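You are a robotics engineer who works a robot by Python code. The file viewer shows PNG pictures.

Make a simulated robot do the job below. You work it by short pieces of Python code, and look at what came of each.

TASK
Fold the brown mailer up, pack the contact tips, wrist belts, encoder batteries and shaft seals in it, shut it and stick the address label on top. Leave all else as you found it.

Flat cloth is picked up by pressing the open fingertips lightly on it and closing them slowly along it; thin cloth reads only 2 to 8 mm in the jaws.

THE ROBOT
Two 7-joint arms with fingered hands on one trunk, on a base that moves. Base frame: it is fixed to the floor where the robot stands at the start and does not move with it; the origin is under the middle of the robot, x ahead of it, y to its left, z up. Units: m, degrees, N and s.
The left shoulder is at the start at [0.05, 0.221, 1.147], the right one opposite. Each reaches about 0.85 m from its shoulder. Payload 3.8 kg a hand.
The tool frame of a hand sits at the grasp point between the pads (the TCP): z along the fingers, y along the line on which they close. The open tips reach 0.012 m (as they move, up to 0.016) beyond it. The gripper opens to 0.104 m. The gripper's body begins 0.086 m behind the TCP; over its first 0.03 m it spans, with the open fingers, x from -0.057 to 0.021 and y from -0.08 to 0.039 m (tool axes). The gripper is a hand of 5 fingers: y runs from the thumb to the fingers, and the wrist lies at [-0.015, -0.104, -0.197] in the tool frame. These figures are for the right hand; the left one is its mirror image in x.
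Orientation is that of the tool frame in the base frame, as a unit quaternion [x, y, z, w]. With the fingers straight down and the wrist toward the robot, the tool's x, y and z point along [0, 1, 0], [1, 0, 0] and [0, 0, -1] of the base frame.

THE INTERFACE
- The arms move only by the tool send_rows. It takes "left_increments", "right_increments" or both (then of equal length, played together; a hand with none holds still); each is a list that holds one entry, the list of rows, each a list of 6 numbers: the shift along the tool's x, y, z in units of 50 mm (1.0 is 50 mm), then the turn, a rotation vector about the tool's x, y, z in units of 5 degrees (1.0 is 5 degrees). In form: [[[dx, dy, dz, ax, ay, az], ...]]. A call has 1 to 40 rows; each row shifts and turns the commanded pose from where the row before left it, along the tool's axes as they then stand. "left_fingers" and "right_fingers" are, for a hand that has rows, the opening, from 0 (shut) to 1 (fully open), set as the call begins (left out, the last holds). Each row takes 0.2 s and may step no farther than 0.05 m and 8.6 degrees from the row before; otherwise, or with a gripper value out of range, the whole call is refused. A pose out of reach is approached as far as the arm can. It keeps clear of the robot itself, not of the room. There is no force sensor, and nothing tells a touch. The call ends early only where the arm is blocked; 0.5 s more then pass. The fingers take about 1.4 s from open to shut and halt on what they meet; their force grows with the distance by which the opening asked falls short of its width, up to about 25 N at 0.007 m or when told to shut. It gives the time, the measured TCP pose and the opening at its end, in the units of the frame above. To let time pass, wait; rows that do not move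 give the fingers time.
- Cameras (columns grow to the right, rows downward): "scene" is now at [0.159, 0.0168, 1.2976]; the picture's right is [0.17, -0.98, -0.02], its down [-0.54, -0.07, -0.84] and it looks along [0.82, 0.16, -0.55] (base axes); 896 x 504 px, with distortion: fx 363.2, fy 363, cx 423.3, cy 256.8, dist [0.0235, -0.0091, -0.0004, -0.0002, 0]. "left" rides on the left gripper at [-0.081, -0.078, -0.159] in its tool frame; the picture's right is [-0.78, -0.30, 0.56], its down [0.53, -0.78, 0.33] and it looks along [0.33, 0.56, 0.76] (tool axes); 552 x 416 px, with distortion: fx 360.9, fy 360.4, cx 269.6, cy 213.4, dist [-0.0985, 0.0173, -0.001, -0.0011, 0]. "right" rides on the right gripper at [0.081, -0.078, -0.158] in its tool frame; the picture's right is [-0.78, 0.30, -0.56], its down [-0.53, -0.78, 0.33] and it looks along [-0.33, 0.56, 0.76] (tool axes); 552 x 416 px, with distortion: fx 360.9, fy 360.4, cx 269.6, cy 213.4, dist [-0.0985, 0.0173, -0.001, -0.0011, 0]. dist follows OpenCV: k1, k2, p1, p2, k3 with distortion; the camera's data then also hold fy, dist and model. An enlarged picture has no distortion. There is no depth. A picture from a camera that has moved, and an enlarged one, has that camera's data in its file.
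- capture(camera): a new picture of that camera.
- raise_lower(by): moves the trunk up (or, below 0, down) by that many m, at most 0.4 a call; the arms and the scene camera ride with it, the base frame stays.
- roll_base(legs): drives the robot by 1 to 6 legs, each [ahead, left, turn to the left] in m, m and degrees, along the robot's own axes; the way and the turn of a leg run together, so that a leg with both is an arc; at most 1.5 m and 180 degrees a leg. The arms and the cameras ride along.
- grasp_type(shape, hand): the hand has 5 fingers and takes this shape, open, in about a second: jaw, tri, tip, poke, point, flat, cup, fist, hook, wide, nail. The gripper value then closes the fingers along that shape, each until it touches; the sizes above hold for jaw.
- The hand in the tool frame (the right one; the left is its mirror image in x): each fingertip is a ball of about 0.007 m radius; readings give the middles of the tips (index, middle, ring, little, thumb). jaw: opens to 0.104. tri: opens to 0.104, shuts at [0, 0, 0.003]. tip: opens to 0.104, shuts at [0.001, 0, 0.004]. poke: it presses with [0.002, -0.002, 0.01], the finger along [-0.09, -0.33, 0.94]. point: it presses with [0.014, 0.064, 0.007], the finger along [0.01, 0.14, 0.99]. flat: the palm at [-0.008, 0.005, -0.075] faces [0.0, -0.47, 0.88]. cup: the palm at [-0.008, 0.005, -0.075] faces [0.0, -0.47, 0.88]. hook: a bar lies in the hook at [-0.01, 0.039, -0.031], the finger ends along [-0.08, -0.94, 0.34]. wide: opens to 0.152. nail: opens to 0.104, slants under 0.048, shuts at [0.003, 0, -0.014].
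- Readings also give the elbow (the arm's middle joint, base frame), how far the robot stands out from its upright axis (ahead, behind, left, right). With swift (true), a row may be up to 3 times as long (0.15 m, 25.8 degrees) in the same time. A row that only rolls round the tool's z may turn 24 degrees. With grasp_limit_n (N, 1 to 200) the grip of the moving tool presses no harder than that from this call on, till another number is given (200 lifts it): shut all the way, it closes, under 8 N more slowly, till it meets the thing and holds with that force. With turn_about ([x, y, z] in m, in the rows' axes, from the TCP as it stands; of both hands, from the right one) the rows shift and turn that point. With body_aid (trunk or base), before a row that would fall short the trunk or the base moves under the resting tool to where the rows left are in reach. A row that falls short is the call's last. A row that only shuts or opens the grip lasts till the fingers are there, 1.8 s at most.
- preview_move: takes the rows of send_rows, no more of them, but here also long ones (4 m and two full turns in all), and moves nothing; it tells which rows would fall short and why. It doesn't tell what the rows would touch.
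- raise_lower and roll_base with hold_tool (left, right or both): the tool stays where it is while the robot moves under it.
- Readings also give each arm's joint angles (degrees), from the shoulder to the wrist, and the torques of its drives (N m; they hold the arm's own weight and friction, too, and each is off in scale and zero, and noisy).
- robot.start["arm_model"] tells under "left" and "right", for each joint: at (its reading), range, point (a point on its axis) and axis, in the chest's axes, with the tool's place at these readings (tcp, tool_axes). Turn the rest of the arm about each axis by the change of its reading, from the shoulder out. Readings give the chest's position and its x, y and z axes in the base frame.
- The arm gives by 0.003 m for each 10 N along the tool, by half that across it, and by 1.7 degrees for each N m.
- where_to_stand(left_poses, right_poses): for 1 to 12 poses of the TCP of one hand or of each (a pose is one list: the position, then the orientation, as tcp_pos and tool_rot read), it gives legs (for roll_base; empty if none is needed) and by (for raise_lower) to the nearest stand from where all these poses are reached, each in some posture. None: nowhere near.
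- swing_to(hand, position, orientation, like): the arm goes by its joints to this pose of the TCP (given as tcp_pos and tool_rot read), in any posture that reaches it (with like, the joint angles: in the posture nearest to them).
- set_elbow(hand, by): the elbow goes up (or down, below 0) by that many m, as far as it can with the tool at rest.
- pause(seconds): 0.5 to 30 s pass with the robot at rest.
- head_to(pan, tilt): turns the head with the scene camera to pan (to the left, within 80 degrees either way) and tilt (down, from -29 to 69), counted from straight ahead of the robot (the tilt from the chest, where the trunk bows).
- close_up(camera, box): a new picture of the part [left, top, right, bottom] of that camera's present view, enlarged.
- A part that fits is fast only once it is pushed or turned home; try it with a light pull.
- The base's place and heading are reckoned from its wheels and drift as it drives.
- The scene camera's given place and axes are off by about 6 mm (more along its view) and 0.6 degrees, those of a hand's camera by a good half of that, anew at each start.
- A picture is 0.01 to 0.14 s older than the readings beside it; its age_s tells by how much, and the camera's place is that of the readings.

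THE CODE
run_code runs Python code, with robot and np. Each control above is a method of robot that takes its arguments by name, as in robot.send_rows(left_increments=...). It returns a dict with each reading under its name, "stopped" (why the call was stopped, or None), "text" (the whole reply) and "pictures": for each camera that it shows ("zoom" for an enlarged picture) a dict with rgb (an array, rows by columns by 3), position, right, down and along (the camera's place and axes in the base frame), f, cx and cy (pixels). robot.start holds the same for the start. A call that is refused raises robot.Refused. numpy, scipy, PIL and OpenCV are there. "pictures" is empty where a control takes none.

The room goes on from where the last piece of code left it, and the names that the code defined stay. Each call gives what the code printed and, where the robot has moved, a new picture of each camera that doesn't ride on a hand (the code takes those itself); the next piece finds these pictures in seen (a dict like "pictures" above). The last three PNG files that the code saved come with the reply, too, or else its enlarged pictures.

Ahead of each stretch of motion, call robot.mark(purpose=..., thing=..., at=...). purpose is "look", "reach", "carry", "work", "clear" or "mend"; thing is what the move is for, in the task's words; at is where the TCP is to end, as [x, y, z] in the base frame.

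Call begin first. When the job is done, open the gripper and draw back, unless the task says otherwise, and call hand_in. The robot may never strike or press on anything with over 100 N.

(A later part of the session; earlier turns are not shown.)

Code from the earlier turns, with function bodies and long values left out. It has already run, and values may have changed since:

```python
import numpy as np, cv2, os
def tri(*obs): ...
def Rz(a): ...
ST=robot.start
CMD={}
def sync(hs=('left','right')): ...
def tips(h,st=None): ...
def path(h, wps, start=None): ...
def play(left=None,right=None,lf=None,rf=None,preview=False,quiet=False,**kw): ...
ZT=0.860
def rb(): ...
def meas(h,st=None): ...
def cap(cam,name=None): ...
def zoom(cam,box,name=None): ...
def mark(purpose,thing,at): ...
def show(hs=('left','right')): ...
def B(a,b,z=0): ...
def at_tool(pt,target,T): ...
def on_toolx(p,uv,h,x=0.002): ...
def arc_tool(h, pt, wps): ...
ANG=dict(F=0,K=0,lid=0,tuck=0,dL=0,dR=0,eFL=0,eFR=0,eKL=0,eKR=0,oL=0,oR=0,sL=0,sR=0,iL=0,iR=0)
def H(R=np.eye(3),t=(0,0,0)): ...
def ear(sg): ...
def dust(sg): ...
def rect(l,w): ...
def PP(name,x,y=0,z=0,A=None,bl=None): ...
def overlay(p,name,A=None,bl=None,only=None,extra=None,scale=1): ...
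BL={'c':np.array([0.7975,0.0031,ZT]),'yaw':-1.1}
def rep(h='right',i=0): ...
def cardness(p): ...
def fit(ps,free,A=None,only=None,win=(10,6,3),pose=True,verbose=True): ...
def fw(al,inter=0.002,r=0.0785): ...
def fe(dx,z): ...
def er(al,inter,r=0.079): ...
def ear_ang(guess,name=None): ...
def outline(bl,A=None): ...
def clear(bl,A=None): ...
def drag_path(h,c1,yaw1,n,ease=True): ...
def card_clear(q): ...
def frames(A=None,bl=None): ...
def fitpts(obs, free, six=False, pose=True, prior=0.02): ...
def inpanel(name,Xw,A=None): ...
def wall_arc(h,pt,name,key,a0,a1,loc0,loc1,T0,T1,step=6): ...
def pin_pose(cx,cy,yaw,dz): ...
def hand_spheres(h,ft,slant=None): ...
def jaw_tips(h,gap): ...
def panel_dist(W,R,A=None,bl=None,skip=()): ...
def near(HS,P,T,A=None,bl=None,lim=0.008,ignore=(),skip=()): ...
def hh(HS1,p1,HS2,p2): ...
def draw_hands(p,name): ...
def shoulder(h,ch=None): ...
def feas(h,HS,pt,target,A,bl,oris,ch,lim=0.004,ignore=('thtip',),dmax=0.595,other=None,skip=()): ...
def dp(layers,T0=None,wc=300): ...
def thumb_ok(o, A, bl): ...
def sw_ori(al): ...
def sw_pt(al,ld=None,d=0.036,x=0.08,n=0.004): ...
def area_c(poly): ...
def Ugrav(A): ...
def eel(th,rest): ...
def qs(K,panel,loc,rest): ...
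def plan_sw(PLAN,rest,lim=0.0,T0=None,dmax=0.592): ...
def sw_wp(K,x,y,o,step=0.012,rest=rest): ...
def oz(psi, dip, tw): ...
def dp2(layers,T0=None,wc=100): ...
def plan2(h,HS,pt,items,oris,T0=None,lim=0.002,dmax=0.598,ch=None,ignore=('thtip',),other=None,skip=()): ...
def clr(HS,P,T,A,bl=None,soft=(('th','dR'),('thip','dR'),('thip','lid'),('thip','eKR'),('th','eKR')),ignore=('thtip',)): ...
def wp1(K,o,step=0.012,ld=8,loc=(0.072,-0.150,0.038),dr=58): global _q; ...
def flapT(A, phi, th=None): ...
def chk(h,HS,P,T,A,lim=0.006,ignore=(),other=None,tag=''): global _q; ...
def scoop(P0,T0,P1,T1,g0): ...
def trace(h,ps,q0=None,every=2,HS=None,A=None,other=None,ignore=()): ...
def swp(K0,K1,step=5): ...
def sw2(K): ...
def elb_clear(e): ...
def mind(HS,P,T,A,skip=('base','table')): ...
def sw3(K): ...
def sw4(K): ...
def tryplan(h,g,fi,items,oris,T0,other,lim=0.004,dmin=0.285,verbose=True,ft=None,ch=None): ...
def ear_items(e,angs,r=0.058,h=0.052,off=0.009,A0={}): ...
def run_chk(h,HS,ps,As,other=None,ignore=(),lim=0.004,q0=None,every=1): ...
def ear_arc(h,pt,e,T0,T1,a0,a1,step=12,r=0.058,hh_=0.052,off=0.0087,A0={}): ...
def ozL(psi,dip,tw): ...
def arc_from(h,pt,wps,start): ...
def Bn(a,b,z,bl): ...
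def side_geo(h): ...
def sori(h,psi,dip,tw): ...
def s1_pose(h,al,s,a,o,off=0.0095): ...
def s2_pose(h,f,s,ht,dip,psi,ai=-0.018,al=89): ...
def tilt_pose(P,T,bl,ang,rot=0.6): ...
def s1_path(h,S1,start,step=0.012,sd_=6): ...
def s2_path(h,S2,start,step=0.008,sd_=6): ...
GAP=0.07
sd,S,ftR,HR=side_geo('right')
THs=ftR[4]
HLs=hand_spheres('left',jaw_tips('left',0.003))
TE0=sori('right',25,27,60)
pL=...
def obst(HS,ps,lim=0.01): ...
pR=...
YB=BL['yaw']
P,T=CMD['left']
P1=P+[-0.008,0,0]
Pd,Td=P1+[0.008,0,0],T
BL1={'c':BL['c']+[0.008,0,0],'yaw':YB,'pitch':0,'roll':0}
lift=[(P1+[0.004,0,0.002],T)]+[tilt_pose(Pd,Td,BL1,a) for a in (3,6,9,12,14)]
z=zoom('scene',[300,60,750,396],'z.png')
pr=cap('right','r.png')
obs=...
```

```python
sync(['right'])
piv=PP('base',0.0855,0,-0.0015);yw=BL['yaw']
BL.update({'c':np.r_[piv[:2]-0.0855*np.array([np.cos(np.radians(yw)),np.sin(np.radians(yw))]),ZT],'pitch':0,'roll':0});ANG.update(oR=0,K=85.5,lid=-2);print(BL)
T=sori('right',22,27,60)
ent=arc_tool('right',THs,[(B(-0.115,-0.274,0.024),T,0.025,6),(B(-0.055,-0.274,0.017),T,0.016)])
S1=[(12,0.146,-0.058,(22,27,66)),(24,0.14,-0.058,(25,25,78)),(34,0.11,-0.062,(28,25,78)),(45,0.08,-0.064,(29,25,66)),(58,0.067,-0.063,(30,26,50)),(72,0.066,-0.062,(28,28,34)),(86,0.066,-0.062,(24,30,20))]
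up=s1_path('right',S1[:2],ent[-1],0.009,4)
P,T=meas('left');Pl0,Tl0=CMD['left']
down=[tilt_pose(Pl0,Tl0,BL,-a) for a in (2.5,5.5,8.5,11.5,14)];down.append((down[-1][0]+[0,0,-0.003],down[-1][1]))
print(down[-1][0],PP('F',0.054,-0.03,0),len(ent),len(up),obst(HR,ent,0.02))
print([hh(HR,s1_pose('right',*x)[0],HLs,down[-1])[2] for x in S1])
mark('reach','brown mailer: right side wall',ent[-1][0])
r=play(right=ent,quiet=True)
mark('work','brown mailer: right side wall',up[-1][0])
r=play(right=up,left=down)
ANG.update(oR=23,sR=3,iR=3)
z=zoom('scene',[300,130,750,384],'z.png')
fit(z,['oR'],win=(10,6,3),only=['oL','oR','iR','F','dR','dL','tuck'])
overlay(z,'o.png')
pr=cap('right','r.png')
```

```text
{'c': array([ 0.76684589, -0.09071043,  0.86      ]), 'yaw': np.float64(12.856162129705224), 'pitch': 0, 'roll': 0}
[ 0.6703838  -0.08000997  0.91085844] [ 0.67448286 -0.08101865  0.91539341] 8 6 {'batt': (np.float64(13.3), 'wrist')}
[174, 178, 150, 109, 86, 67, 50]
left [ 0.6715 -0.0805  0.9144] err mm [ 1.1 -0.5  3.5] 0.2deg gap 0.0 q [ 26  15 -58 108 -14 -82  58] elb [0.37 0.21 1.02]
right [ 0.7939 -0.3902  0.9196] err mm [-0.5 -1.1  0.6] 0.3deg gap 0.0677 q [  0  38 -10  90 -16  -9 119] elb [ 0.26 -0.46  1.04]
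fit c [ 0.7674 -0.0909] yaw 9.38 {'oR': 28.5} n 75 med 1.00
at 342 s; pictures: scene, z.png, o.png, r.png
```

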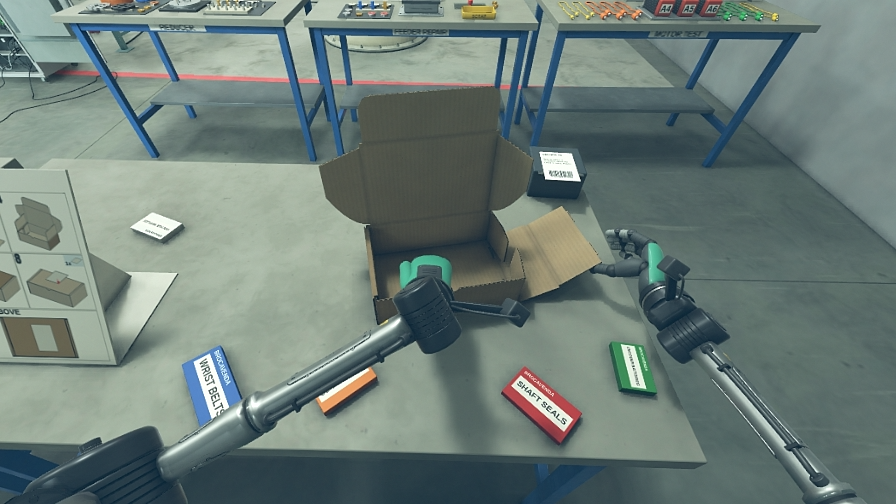

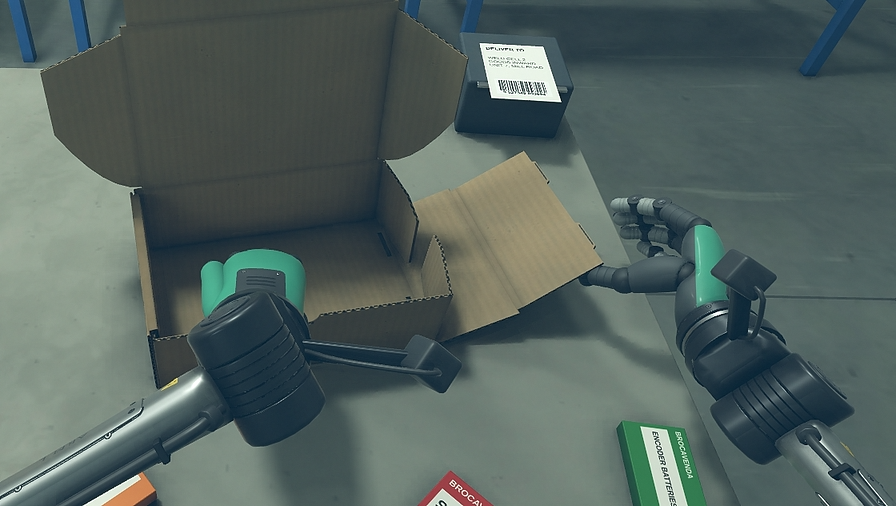

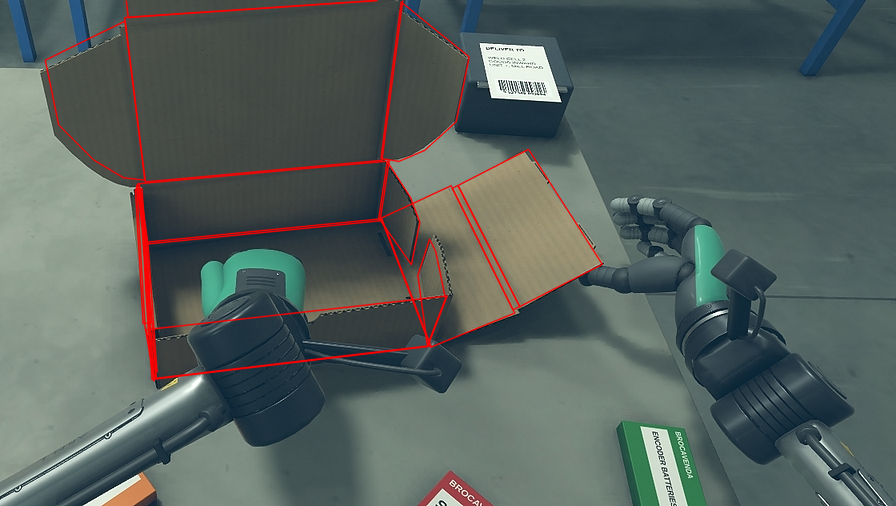

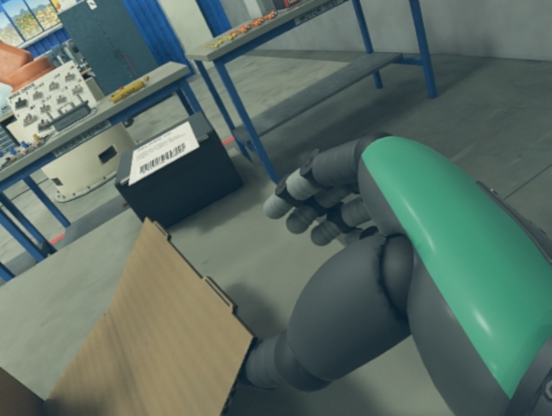

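```python
obs=[(z,'iR',0.0767,-0.0785,(603,263)),(pr,'iR',0.0767,-0.0785,(254,338)),(z,'iR',0.0767,0.0785,(526,152)),(pr,'iR',0.0767,0.0785,(146,218)),(z,'oR',0.08,-0.0855,(521,314)),(z,'dL',0.07,-0.132,(41,71)),(z,'dL',0.07,-0.07,(52,133)),(z,'dR',0.07,0.132,(467,56)),(z,'dR',0.07,0.07,(455,130)),(z,'lid',0,-0.118,(384,160)),(z,'oL',0,0.0855,(157,388),-0.0015),(z,'oL',0.08,0.0855,(146,335),-0.0015),(z,'oL',0.08,-0.0855,(131,194),-0.0015),(z,'base',-0.0855,-0.128,(440,342),0.0),(z,'F',0.0785,0.1257,(452,294))]
BL['yaw']=11.5
fitpts(obs,['K','lid','oR','sR','iR','F'],six=True,prior=0.3)
overlay(z,'o.png')
print(inpanel('iR',tips('right')[4]),[inpanel('F',t).round(4) for t in tips('left')])
```

```text
c [ 0.762  -0.0931  0.8606] ypr [11.4  0.4 -0.2] {'K': 86.3, 'lid': -1.7, 'oR': 19.7, 'sR': 7.7, 'iR': 9.6, 'F': 86.4} res [1.5 1.8 0.7 4.3 2.1 1.2 3.1 1.5 7.9 4.3 2.2 0.5 1.6 6.4 0.3]
[ 0.05166067 -0.04813431 -0.0170758 ] [array([ 0.049 , -0.0228,  0.0079]), array([ 0.0488, -0.0413,  0.0084]), array([ 0.0539, -0.0573,  0.0104]), array([ 0.0655, -0.0705,  0.0122]), array([ 0.0497, -0.03  , -0.0039])]
at 342 s; pictures: o.png
```

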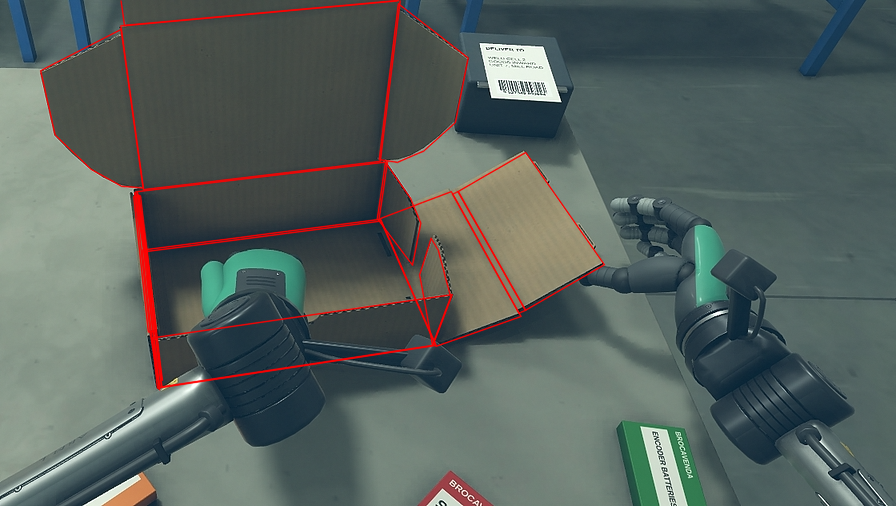

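```python
BL.update(pitch=0,roll=0);BL['c'][2]=ZT;YB=BL['yaw']
S1=[(33,0.11,-0.058,(28,25,78)),(45,0.08,-0.062,(29,25,66)),(58,0.067,-0.062,(30,26,50)),(72,0.066,-0.061,(28,28,34)),(86,0.066,-0.061,(24,30,20))]
up=s1_path('right',S1[:4],CMD['right'],0.009,4.5);print(len(up))
mark('work','brown mailer: right side wall',up[-1][0])
r=play(right=up)
ANG.update(oR=72,sR=1,iR=1,eFR=86,eKR=86)
z=zoom('scene',[330,110,690,333],'z.png')
overlay(z,'o.png')
pr=cap('right','r.png')
```

```text
17
right [ 0.7574 -0.2698  0.9554] err mm [-1.8 -0.8  1.5] 0.2deg gap 0.0569 q [ -5  25  -5  97 -38  14  92] elb [ 0.23 -0.4   1.01]
at 346 s; pictures: scene, z.png, o.png, r.png
```

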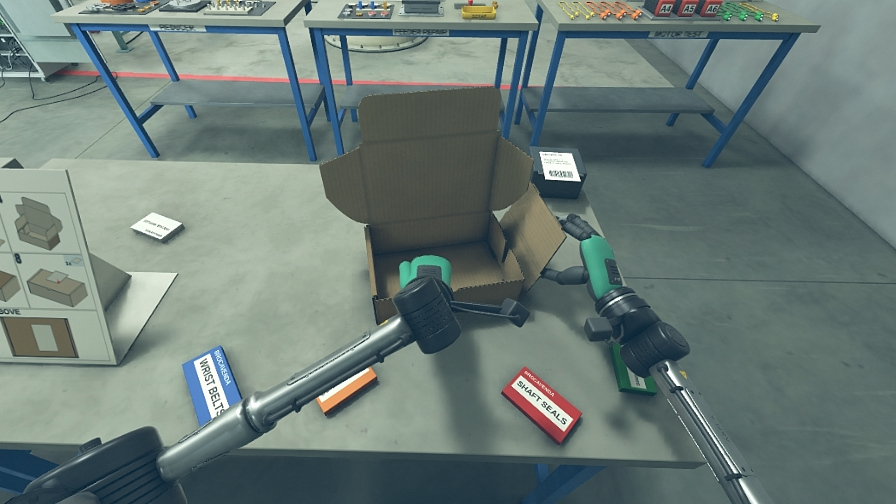

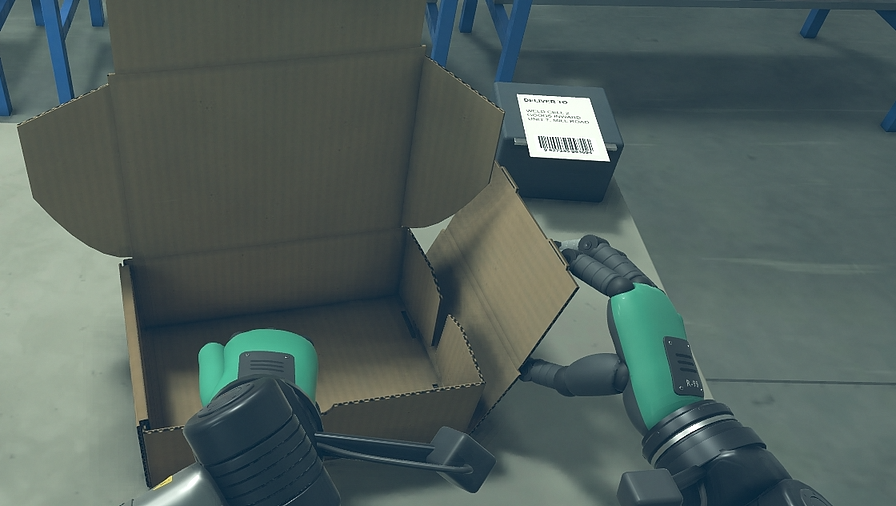

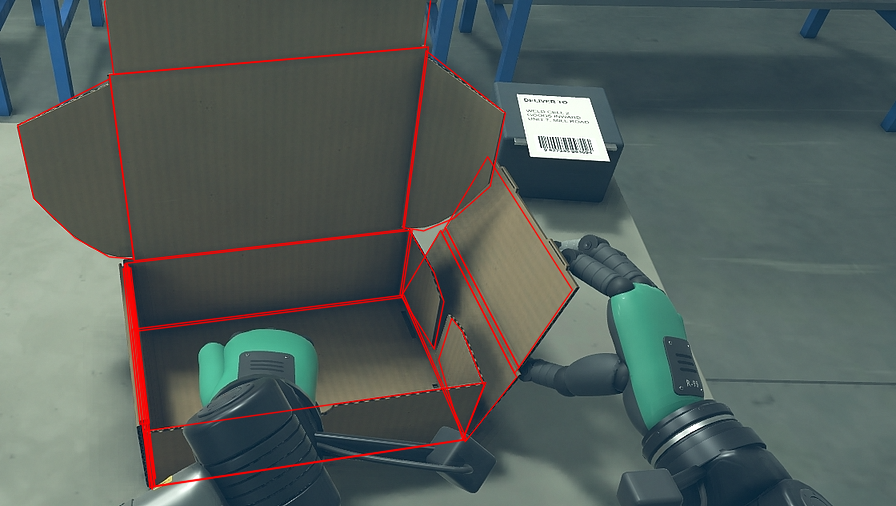

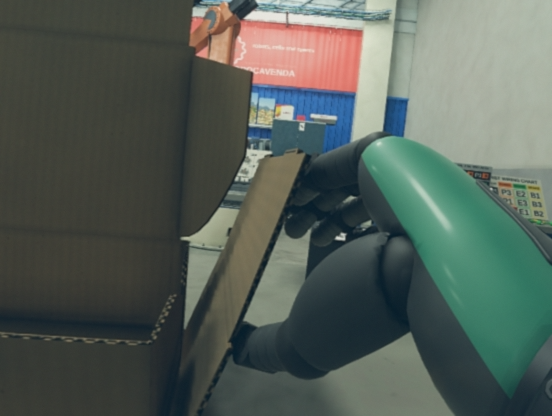

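```python
P,T=meas('right');print(((tips('right')-P)@T).round(4));print(ftR.round(4))
print(inpanel('oR',tips('right')[4]),inpanel('iR',tips('right')[0]))
print(((tips('left')-meas('left')[0])@meas('left')[1]).round(4))
```

```text
[[ 0.0062  0.035   0.0045]
 [-0.011   0.0382  0.0045]
 [-0.0282  0.0421  0.0014]
 [-0.043   0.0443 -0.0136]
 [-0.001  -0.0324  0.0035]]
[[ 0.006   0.0425  0.004 ]
 [-0.011   0.0425  0.004 ]
 [-0.028   0.0435  0.    ]
 [-0.042   0.0425 -0.014 ]
 [ 0.     -0.0425  0.003 ]]
[ 0.07514505 -0.05632975 -0.01087738] [ 0.04264063 -0.0157096  -0.01010753]
[[-0.0063  0.0075  0.0038]
 [ 0.0125  0.0042  0.004 ]
 [ 0.0273  0.002  -0.0001]
 [ 0.0423  0.0039 -0.0122]
 [-0.0003 -0.0059  0.002 ]]
at 346 s; pictures: none, as the robot has not moved
```

```python
GAP=0.074;sd,S,ftR,HR=side_geo('right');THs=ftR[4]
up=s1_path('right',[(81,0.064,-0.061,(25,30,25))],CMD['right'],0.004,3);print(len(up))
mark('work','brown mailer: right side wall',up[-1][0])
r=play(right=up,rf=GAP/0.104)
P,T=meas('right');print(((tips('right')-P)@T).round(4))
ANG.update(oR=81,sR=0,iR=0,dR=62,eFR=88,eKR=88)
print(inpanel('oR',tips('right')[4]),inpanel('iR',tips('right')[0]))
z=zoom('scene',[330,110,690,333],'z.png')
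overlay(z,'o.png')
pr=cap('right','r.png')
```

```text
3
right [ 0.7556 -0.2558  0.9603] err mm [-1.2 -1.4  0.6] 0.3deg gap 0.075 q [ -5  26  -7  99 -42  13  88] elb [ 0.23 -0.4   1.01]
[[ 0.0055  0.0437  0.0039]
 [-0.0111  0.0434  0.004 ]
 [-0.0277  0.0437  0.0004]
 [-0.0427  0.0429 -0.0129]
 [-0.0005 -0.0471  0.0027]]
[ 0.06289885 -0.06426546 -0.01084615] [ 0.05003961 -0.01065756 -0.0110164 ]
at 347 s; pictures: scene, z.png, o.png, r.png
```

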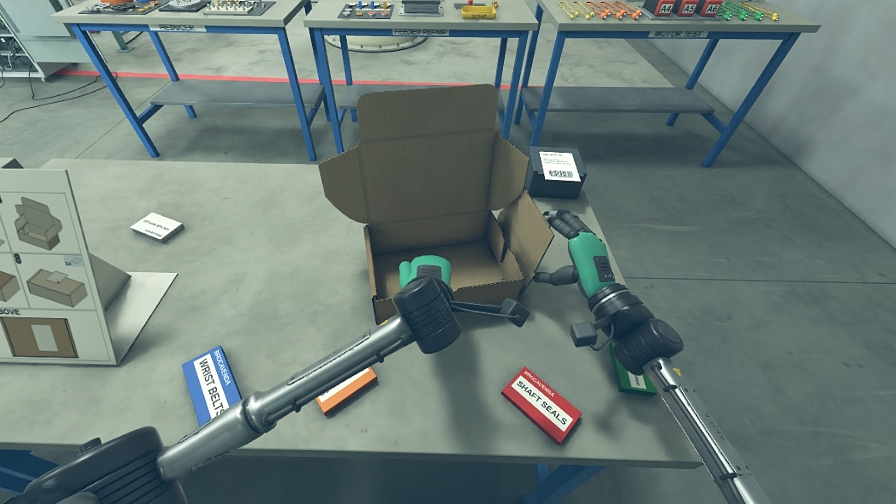

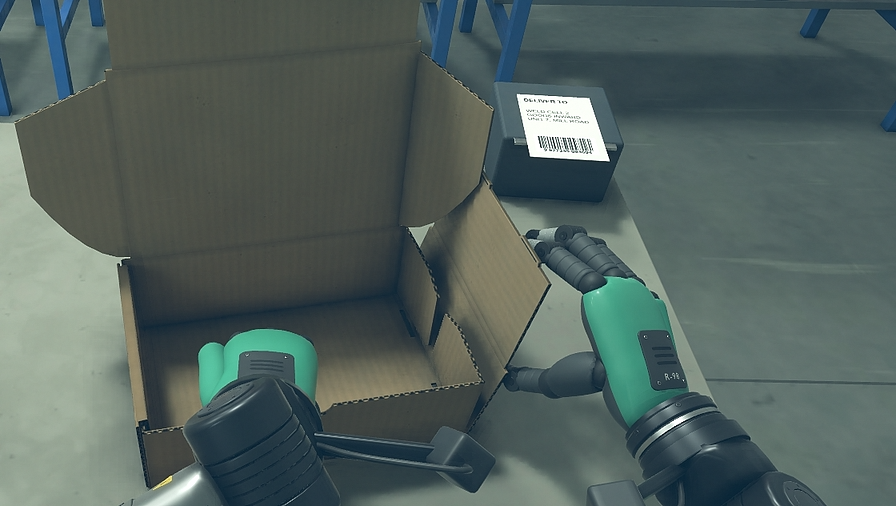

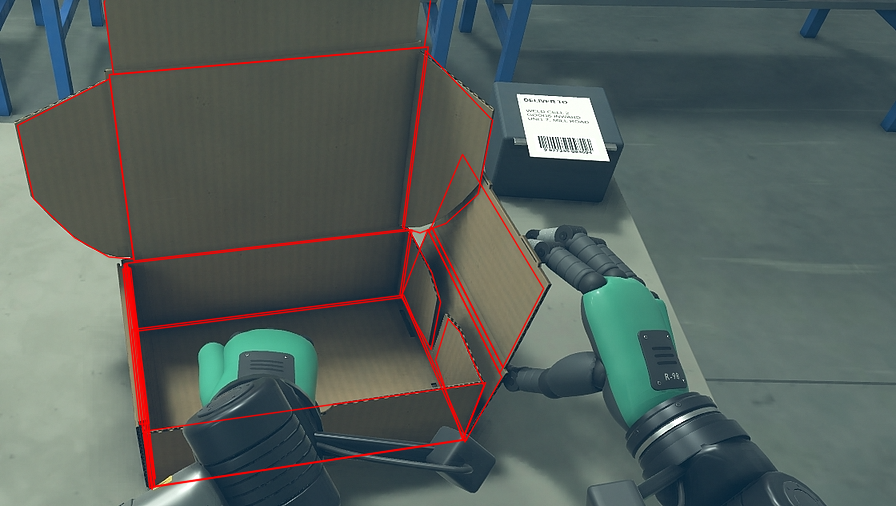

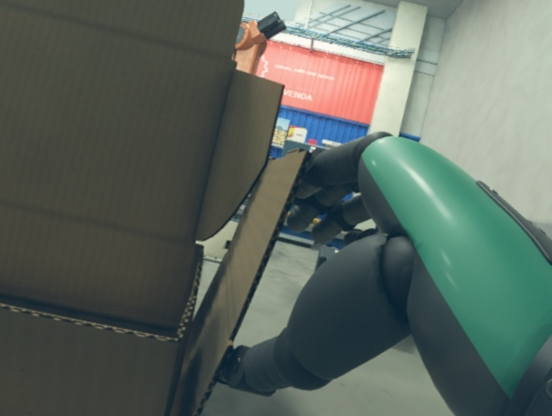

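```python
S2=[(0,0.058,0.064,31,22),(12,0.058,0.066,32,20),(25,0.058,0.068,33,18)]
rl=[]
ft=ftR;w=[]
for x,al in zip(S2,(87,88.5,89)):
    (P,T),A,da=s2_pose('right',*x,ai=-0.018,al=al);w.append((P+T@ft[4],T,0.004,2.6));print(round(da,3),hh(HR,(P,T),HLs,meas('left')))
rl=arc_from('right',ft[4],w,CMD['right']);print(len(rl))
mark('work','brown mailer: right side wall',rl[-1][0])
r=play(right=rl)
P,T=meas('right');print(((tips('right')-P)@T).round(4),ST['right_joint torques']);show(['left'])
ANG.update(oR=89,sR=12,iR=12,dR=125,eFR=90,eKR=90,lid=-12)
z=zoom('scene',[330,70,690,333],'z.png')
overlay(z,'o.png')
pr=cap('right','r.png')
```

```text
0.039 ('cam', 'cam', 59)
0.039 ('cam', 'cam', 60)
0.041 ('cam', 'cam', 59)
13
right [ 0.7476 -0.2323  0.9706] err mm [-0.7 -4.6  1.8] 0.8deg gap 0.0763 q [ -4  25  -6 101 -53  22  75] elb [ 0.24 -0.4   1.01]
[[ 0.0049  0.047   0.0032]
 [-0.0111  0.0434  0.004 ]
 [-0.0276  0.0444  0.0004]
 [-0.0421  0.0445 -0.0141]
 [-0.0001 -0.0455  0.003 ]] [6.25, 3.15, -0.31, 6.9, 0.25, 2.21, -0.01]
left [ 0.6712 -0.0792  0.913 ] err mm [0.8 0.8 2.1] 0.6deg gap 0.0 q [ 26  15 -58 108 -14 -83  58] elb [0.37 0.21 1.02]
at 351 s; pictures: scene, z.png, o.png, r.png
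```

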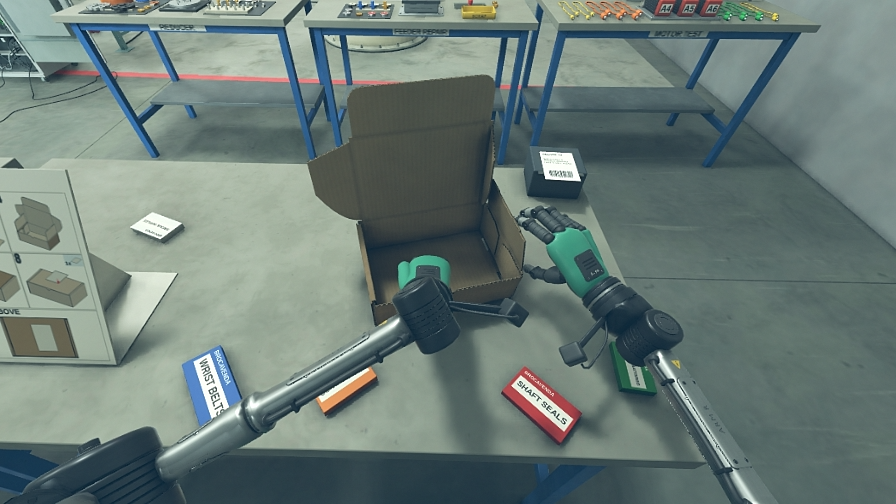

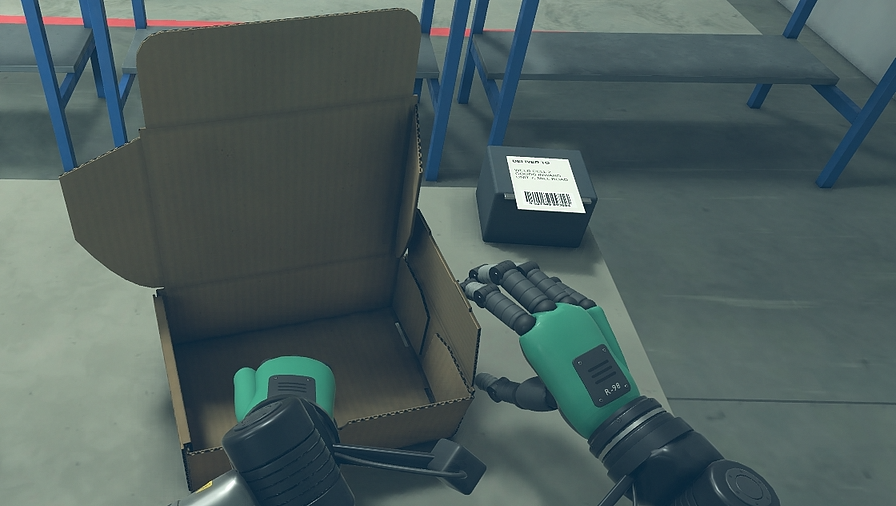

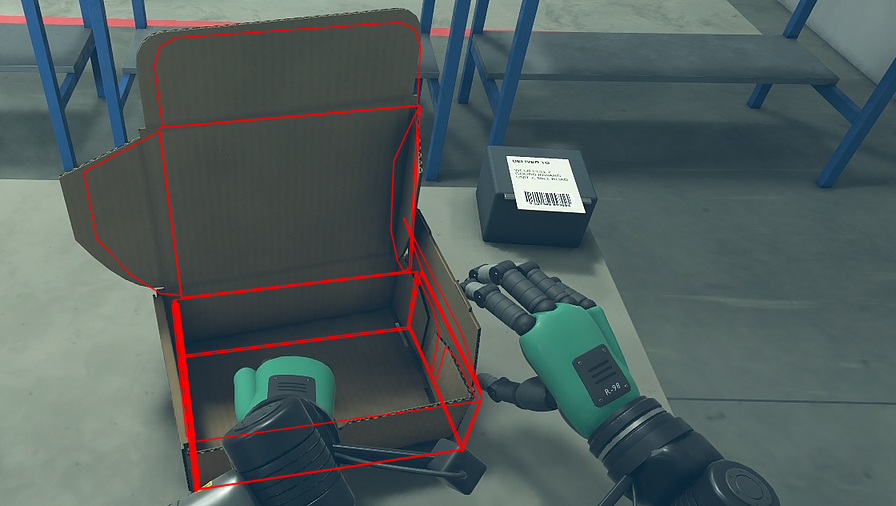

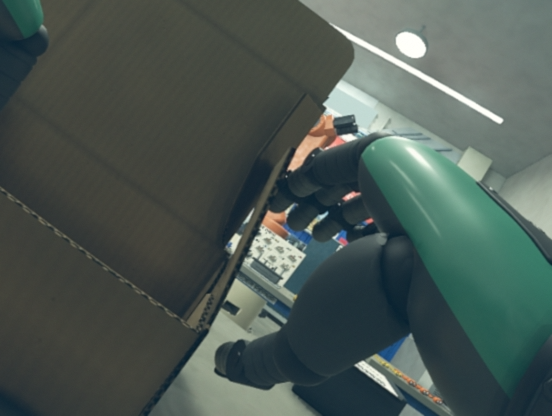

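```python
P,T=CMD['right'];Rb=Rz(YB)
ps=arc_tool('right',THs,[(P+T@THs+Rb@[0,-0.014,0],sori('right',24,31,14),0.007,4),(B(-0.066,-0.185,0.062),sori('right',28,30,36),0.013,7),(B(-0.075,-0.205,0.062),sori('right',28,30,42),0.02,7)])
mark('mend','brown mailer: right side wall',ps[-1][0])
r=play(right=ps)
ANG.update(oR=60,sR=0,iR=0,dR=62,eFR=82,eKR=83,lid=-3)
z=zoom('scene',[300,60,720,350],'z.png')
overlay(z,'o.png')
```

```text
right [ 0.7583 -0.322   0.9527] err mm [-0.6  1.   0.6] 0.4deg gap 0.0761 q [ -6  33  -4  97 -34   9 102] elb [ 0.23 -0.44  1.03]
at 353 s; pictures: scene, z.png, o.png
```

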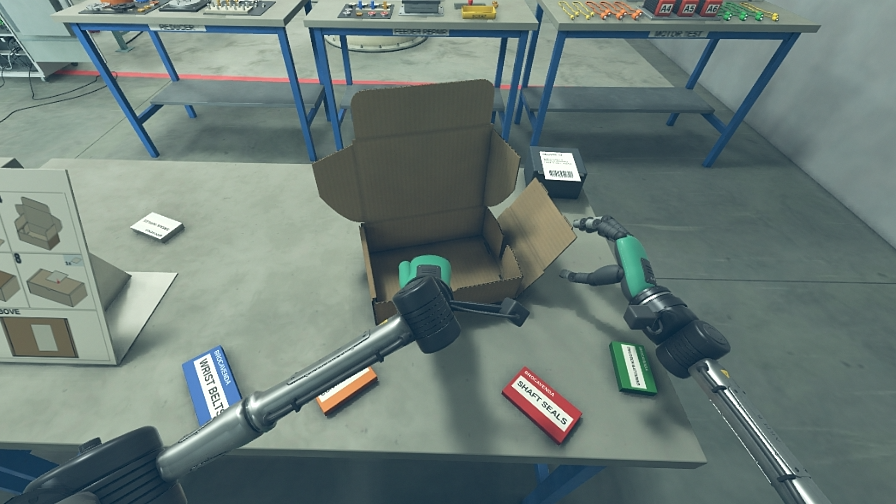

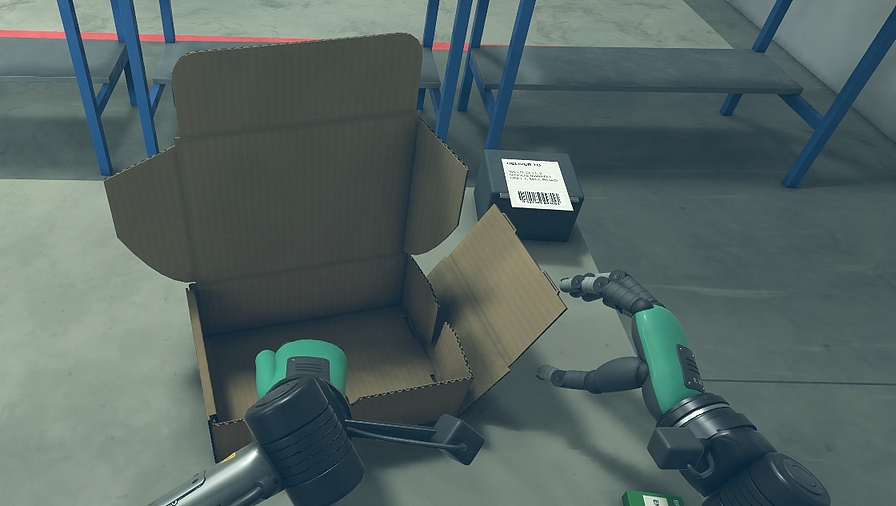

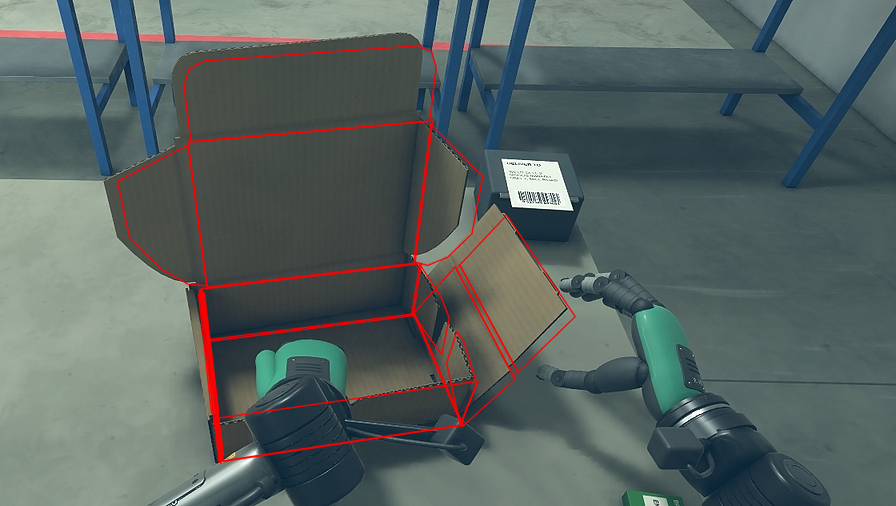

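```python
pr=cap('right','r.png');pl=cap('left','l.png')
obs=[(z,'iR',0.0767,-0.0785,(567,308)),(z,'iR',0.0767,0.0785,(494,204)),(z,'oR',0.08,-0.0855,(509,372)),(z,'dL',0.07,-0.132,(104,181)),(z,'dL',0.07,-0.07,(116,237)),(z,'dR',0.07,0.132,(467,169)),(z,'dR',0.07,0.07,(459,224)),(z,'lid',0,-0.118,(406,256)),(z,'oL',0,0.0855,(215,462),-0.0015),(z,'oL',0.08,0.0855,(208,420),-0.0015),(z,'oL',0.08,-0.0855,(186,287),-0.0015),(z,'base',-0.0855,-0.128,(462,415),0.0),(z,'F',0.0785,0.1257,(472,377)),(z,'lid',0.164,0.118,(175,139)),(z,'lid',0.164,-0.118,(420,114)),(z,'base',0.083,-0.1257,(403,304))]
fitpts(obs,['K','lid','oR','dR','F'],six=True,prior=0.3)
overlay(z,'o.png')
print([inpanel('F',t).round(4) for t in tips('left')])
for a,b in ((0.085,0.128),(0.085,-0.128),(-0.085,0.128),(-0.085,-0.128)): print(a,b,PP('base',a,b,-0.0015).round(4))
```

```text
c [ 0.7675 -0.086   0.8633] ypr [14.  -2.5 -0.2] {'K': 87.2, 'lid': -5.7, 'oR': 60.3, 'dR': 66.8, 'F': 84.4} res [0.6 1.2 2.3 0.6 2.  1.6 2.2 1.5 1.3 1.4 1.2 5.6 1.2 0.5 2.6 0.3]
[array([ 0.0489, -0.0228,  0.0047]), array([ 0.0495, -0.0398,  0.0068]), array([ 0.0536, -0.0558,  0.0076]), array([ 0.0646, -0.07  ,  0.0135]), array([ 0.0488, -0.031 , -0.007 ])]
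0.085 0.128 [0.8189 0.0588 0.8665]
0.085 -0.128 [ 0.8808 -0.1896  0.8673]
-0.085 0.128 [0.6541 0.0176 0.8592]
-0.085 -0.128 [ 0.716  -0.2307  0.86  ]
at 353 s; pictures: r.png, l.png, o.png
```

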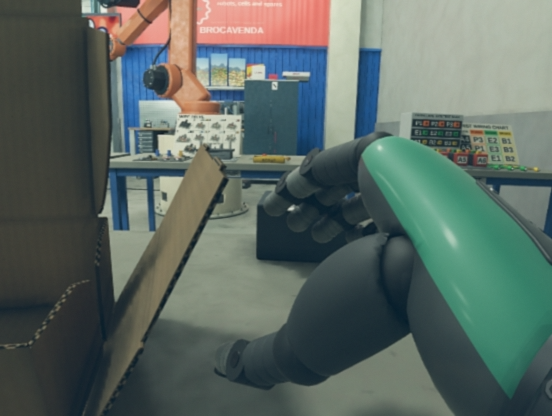

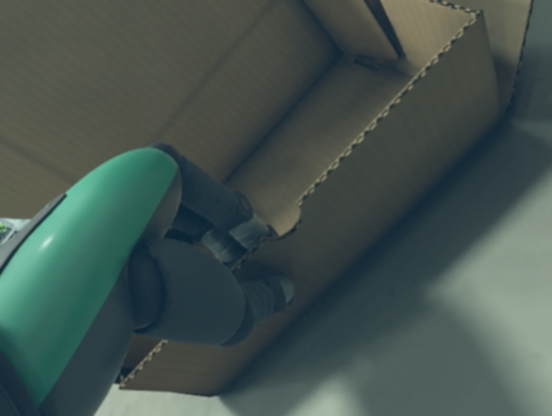

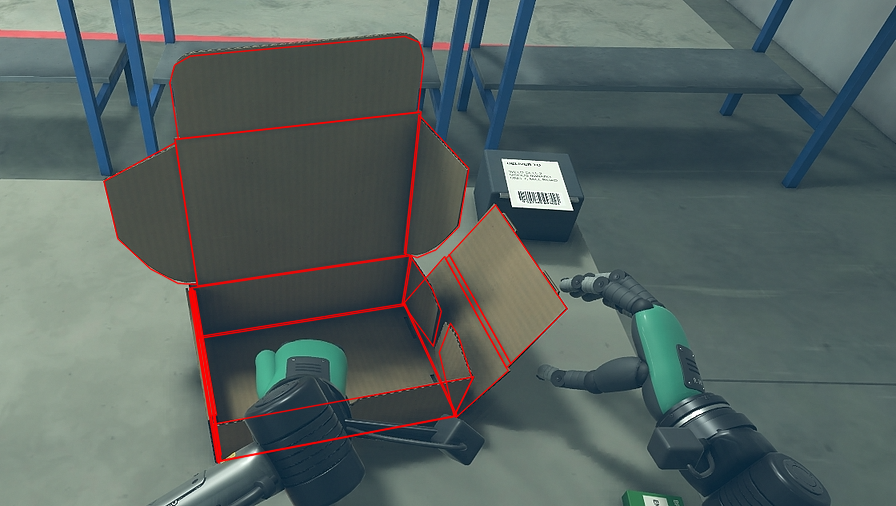

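```python
BL.update(pitch=0,roll=0);BL['c'][2]=ZT;YB=BL['yaw'];ANG.update(K=86,lid=-4,F=85)
Lp=meas('left');OL=(Lp[0]+HLs[1]@Lp[1].T,HLs[2])
OR4=[((p,d,t),oz(p,d,t)) for p in range(0,101,10) for d in range(0,71,10) for t in range(-45,106,15)]
for yy in (-0.075,-0.05):
  it=[({'lid':t},PP('lid',0.09,yy,0.009,{'lid':t})) for t in (-4,-25,-48,-68)]
  for fi in (0,4): tryplan('right',0.074,fi,it,OR4,meas('right')[1],OL,lim=0.008)
```

```text
g 0.074 fi 0 [((10, 50, 60), 8), ((0, 60, 45), 9), ((0, 70, 30), 5), ((10, 60, -45), 3)] [12, 15, 3, 2]
  g 0.074 fi 4 [((50, 20, -45), 10), ((40, 20, -45), 11), ((20, 30, -45), 12), ((10, 40, -45), 10)] [6, 15, 44, 18]
  g 0.074 fi 0 [((10, 50, 60), 8), ((0, 60, 45), 9), ((0, 70, 30), 5), ((0, 70, -30), 1)] [11, 14, 2, 2]
  g 0.074 fi 4 [((40, 20, -45), 8), ((30, 20, -45), 13), ((20, 30, -45), 12), ((10, 40, -45), 10)] [2, 15, 47, 25]
at 353 s; pictures: none, as the robot has not moved
```

```python
OR4=[((p,d,t),oz(p,d,t)) for p in range(-20,101,10) for d in range(0,71,10) for t in range(-90,106,15)]
for g,fis in ((0.074,(4,)),(0.003,(0,))):
 for xx,yy in ((0.08,-0.075),(0.095,-0.075),(0.08,-0.05)):
  it=[({'lid':t},PP('lid',xx,yy,0.009,{'lid':t})) for t in (-4,-25,-48,-68)]
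  print(xx,yy,end='')
  for fi in fis: tryplan('right',g,fi,it,OR4,meas('right')[1],OL,lim=0.010)
```

```text
0.08 -0.075  g 0.074 fi 4 [((40, 20, -60), 12), ((30, 30, -60), 14), ((20, 40, -60), 13), ((10, 40, -60), 11)] [5, 20, 37, 23]
0.095 -0.075  g 0.074 fi 4 [((20, 60, 60), 12), ((-10, 70, 30), 10), ((-20, 40, 0), 12), ((0, 50, 0), 11)] [10, 29, 49, 9]
0.08 -0.05  g 0.074 fi 4 [((40, 20, -60), 12), ((30, 30, -60), 14), ((20, 40, -60), 13), ((10, 40, -60), 11)] [7, 24, 44, 29]
0.08 -0.075  g 0.003 fi 0 [((10, 40, 60), 7), ((-10, 50, 0), 7), ((-20, 40, -75), 7), ((-20, 40, -90), 7)] [9, 15, 2, 4]
0.095 -0.075  g 0.003 fi 0 [((10, 40, 45), 6), ((-20, 40, -30), 6), ((-20, 40, -75), 7), ((-20, 40, -90), 7)] [11, 18, 3, 3]
0.08 -0.05  g 0.003 fi 0 [((0, 50, 60), 6), ((-10, 50, 0), 7), ((-10, 30, -90), 7), ((-10, 30, -90), 6)] [8, 15, 1, 4]
at 353 s; pictures: none, as the robot has not moved
```

```python
def lidpose(t,o,x=0.082,y=-0.065):
    T=oz(*o);return (PP('lid',x,y,0.0095,{'lid':t}),T)
K0=lidpose(-1,(40,20,-58))
best=None
for a1,b1,h1,o1 in ((-0.10,-0.215,0.15,(45,22,5)),(-0.10,-0.2,0.17,(45,25,0))):
  for a2,b2,h2,o2 in ((-0.03,-0.14,0.19,(45,22,-35)),(-0.02,-0.13,0.20,(45,25,-40)),(-0.03,-0.15,0.2,(50,25,-25))):
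    ap=arc_tool('right',THs,[(B(a1,b1,h1),oz(*o1),0.025,8),(B(a2,b2,h2),oz(*o2),0.025,8),(K0[0]+[-0.012,0,0],K0[1],0.025,8)])
    m=min(mind(HR,P,T,{},skip=())[0] for P,T in ap[1:]);o=min(hh(HR,p,HLs,Lp)[2] for p in ap);print(a1,a2,len(ap),m,o)
    if best is None or min(m,o-10)>best[0]: best=(min(m,o-10),ap)
ap=best[1]
push=arc_from('right',THs,[(*lidpose(-4,(40,20,-58)),0.012,6)]+[(*lidpose(t,o),0.012,6) for t,o in ((-15,(35,25,-58)),(-27,(30,30,-58)),(-40,(24,35,-58)),(-54,(17,39,-58)),(-68,(10,42,-58)))],ap[-1])
As=[{'lid':t} for t in np.linspace(-2,-68,len(push))]
q=run_chk('right',HR,ap,[{}]*len(ap),other=(HLs,Lp),lim=0.008)
q=run_chk('right',HR,push,As,other=(HLs,Lp),lim=0.008,ignore=('thtip',),q0=q)
print(len(ap),len(push))
r=play(right=ap+push,preview=True)
```

```text
-0.1 -0.03 17 9.4 95
-0.1 -0.02 17 9.5 95
-0.1 -0.03 17 10.2 95
-0.1 -0.03 17 8.6 95
-0.1 -0.02 16 8.6 95
-0.1 -0.03 16 8.6 95
16 [ 0.836 -0.095  1.047] [ 38.  19. -24.  69. -64.  56.  44.] e 0.000 elb [ 0.42 -0.37  1.06] {} ('palm', 'palm', 95) 
11 [ 0.95  -0.07   0.995] [ 56.   9. -45.  48. -94.  25.  90.] e 0.000 elb [ 0.49 -0.31  1.12] {} ('cam', 'palm', 49) 
17 12
every row is in reach
right fingertips at the last pose, as now bent (base frame): [[0.651, -0.252, 1.007], [0.639, -0.246, 1.017], [0.63, -0.24, 1.03], [0.631, -0.232, 1.049], [0.659, -0.169, 0.976]]
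at 353 s; pictures: scene
```

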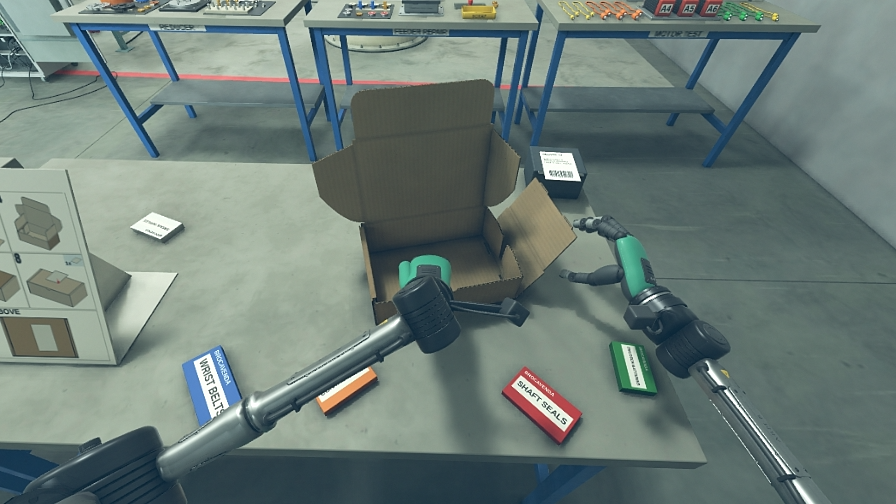

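```python
mark('reach','brown mailer: lid',ap[-1][0])
r=play(right=ap,quiet=True)
mark('work','brown mailer: lid',push[-1][0])
P,T=CMD['left']
r=play(right=push,left=[(P+[0.001,0,0.001],T)])
ANG['lid']=-68
z=zoom('scene',[300,60,720,350],'z.png')
overlay(z,'o.png')
```

```text
left [ 0.6726 -0.0798  0.9122] err mm [1.2 0.2 0.3] 0.2deg gap 0.0 q [ 27  16 -58 108 -13 -82  58] elb [0.37 0.21 1.02]
right [ 0.9484 -0.0701  0.9941] err mm [-1.8 -0.6 -1.1] 0.1deg gap 0.0755 q [ 56  10 -45  49 -94  25  91] elb [ 0.49 -0.31  1.12]
at 360 s; pictures: scene, z.png, o.png
```

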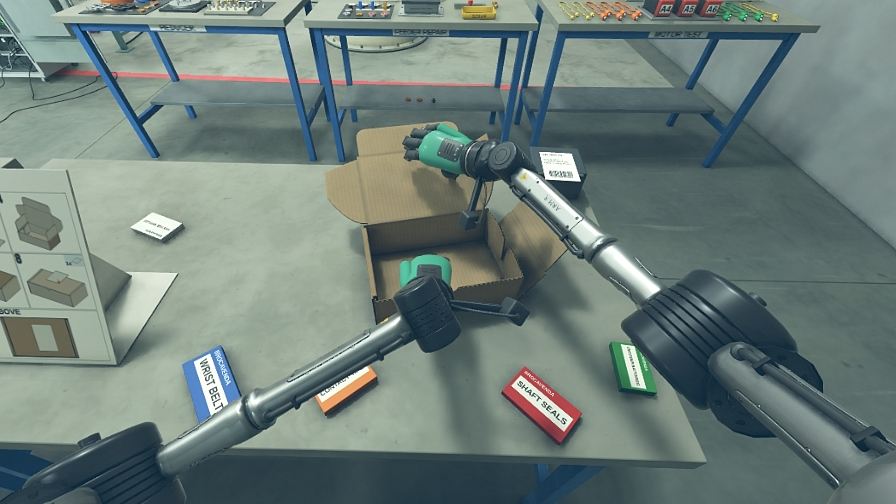

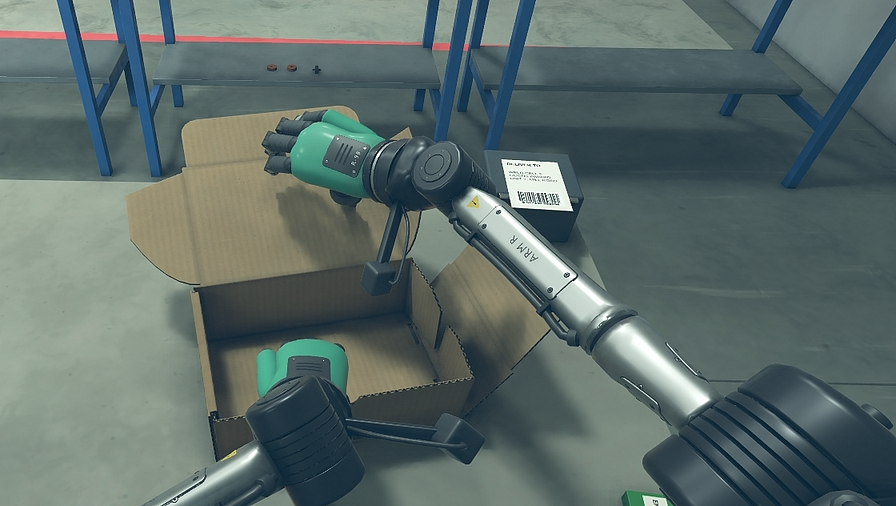

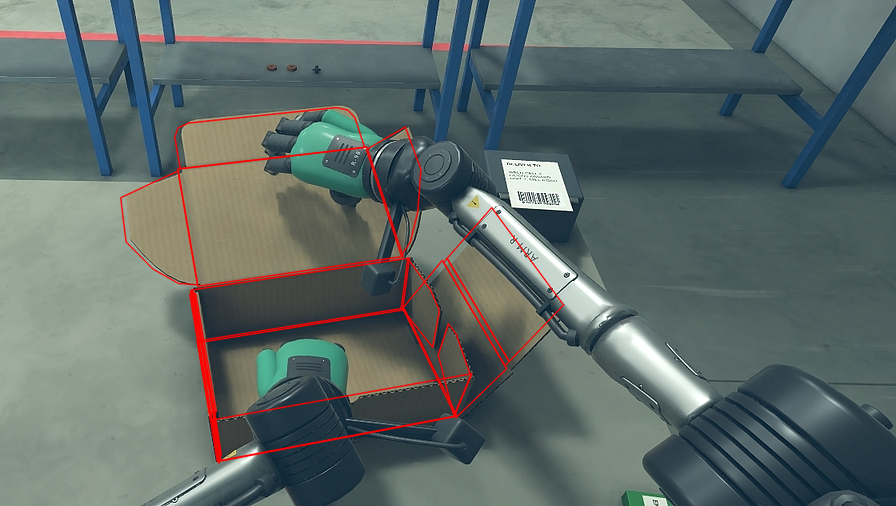

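```python
ANG['lid']=-45
(Ps,Ts),_=s1_pose('right',56,0.064,-0.06,(29,27,46))
bk=arc_tool('right',THs,[(*lidpose(-50,(16,39,-56)),0.014,6),(B(0.085,-0.085,0.185),oz(35,27,-48),0.025,8),(B(-0.03,-0.15,0.2),oz(50,25,-20),0.035,8),(B(-0.10,-0.215,0.15),oz(45,22,12),0.035,8),(B(-0.105,-0.205,0.08),Ts,0.025,8),(Ps+Ts@THs,Ts,0.018)])
print(len(bk))
q=run_chk('right',HR,bk,[{'lid':-60}]*2+[{}]*(len(bk)-2),other=(HLs,Lp),lim=0.006)
```

```text
24
0 [ 0.941 -0.071  1.007] [ 54.  12. -43.  53. -92.  27.  87.] e 0.000 elb [ 0.48 -0.32  1.11] {'thtip-lid': 1} ('cam', 'palm', 50) 
23 [ 0.781 -0.283  0.938] [ -0.  25.  -7.  90. -39.  12. 103.] e 0.000 elb [ 0.26 -0.4   1.01] {'thtip-oR': 5, 'thip-oR': 5} ('cam', 'cam', 85)
at 360 s; pictures: none, as the robot has not moved
```

```python
mark('reach','brown mailer: right side wall',bk[-1][0])
r=play(right=bk)
z=zoom('scene',[300,60,720,350],'z.png')
overlay(z,'o.png')
print(((tips('right')-meas('right')[0])@meas('right')[1]).round(4))
```

```text
right [ 0.7795 -0.2821  0.9369] err mm [-1.5  0.6 -1.3] 0.4deg gap 0.0738 q [  0  27  -8  91 -36  12 101] elb [ 0.26 -0.41  1.01]
[[ 0.0062  0.0444  0.0038]
 [-0.0111  0.0434  0.004 ]
 [-0.0276  0.0444  0.0004]
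 [-0.0416  0.0465 -0.0141]
 [-0.     -0.0447  0.003 ]]
at 365 s; pictures: scene, z.png, o.png
```

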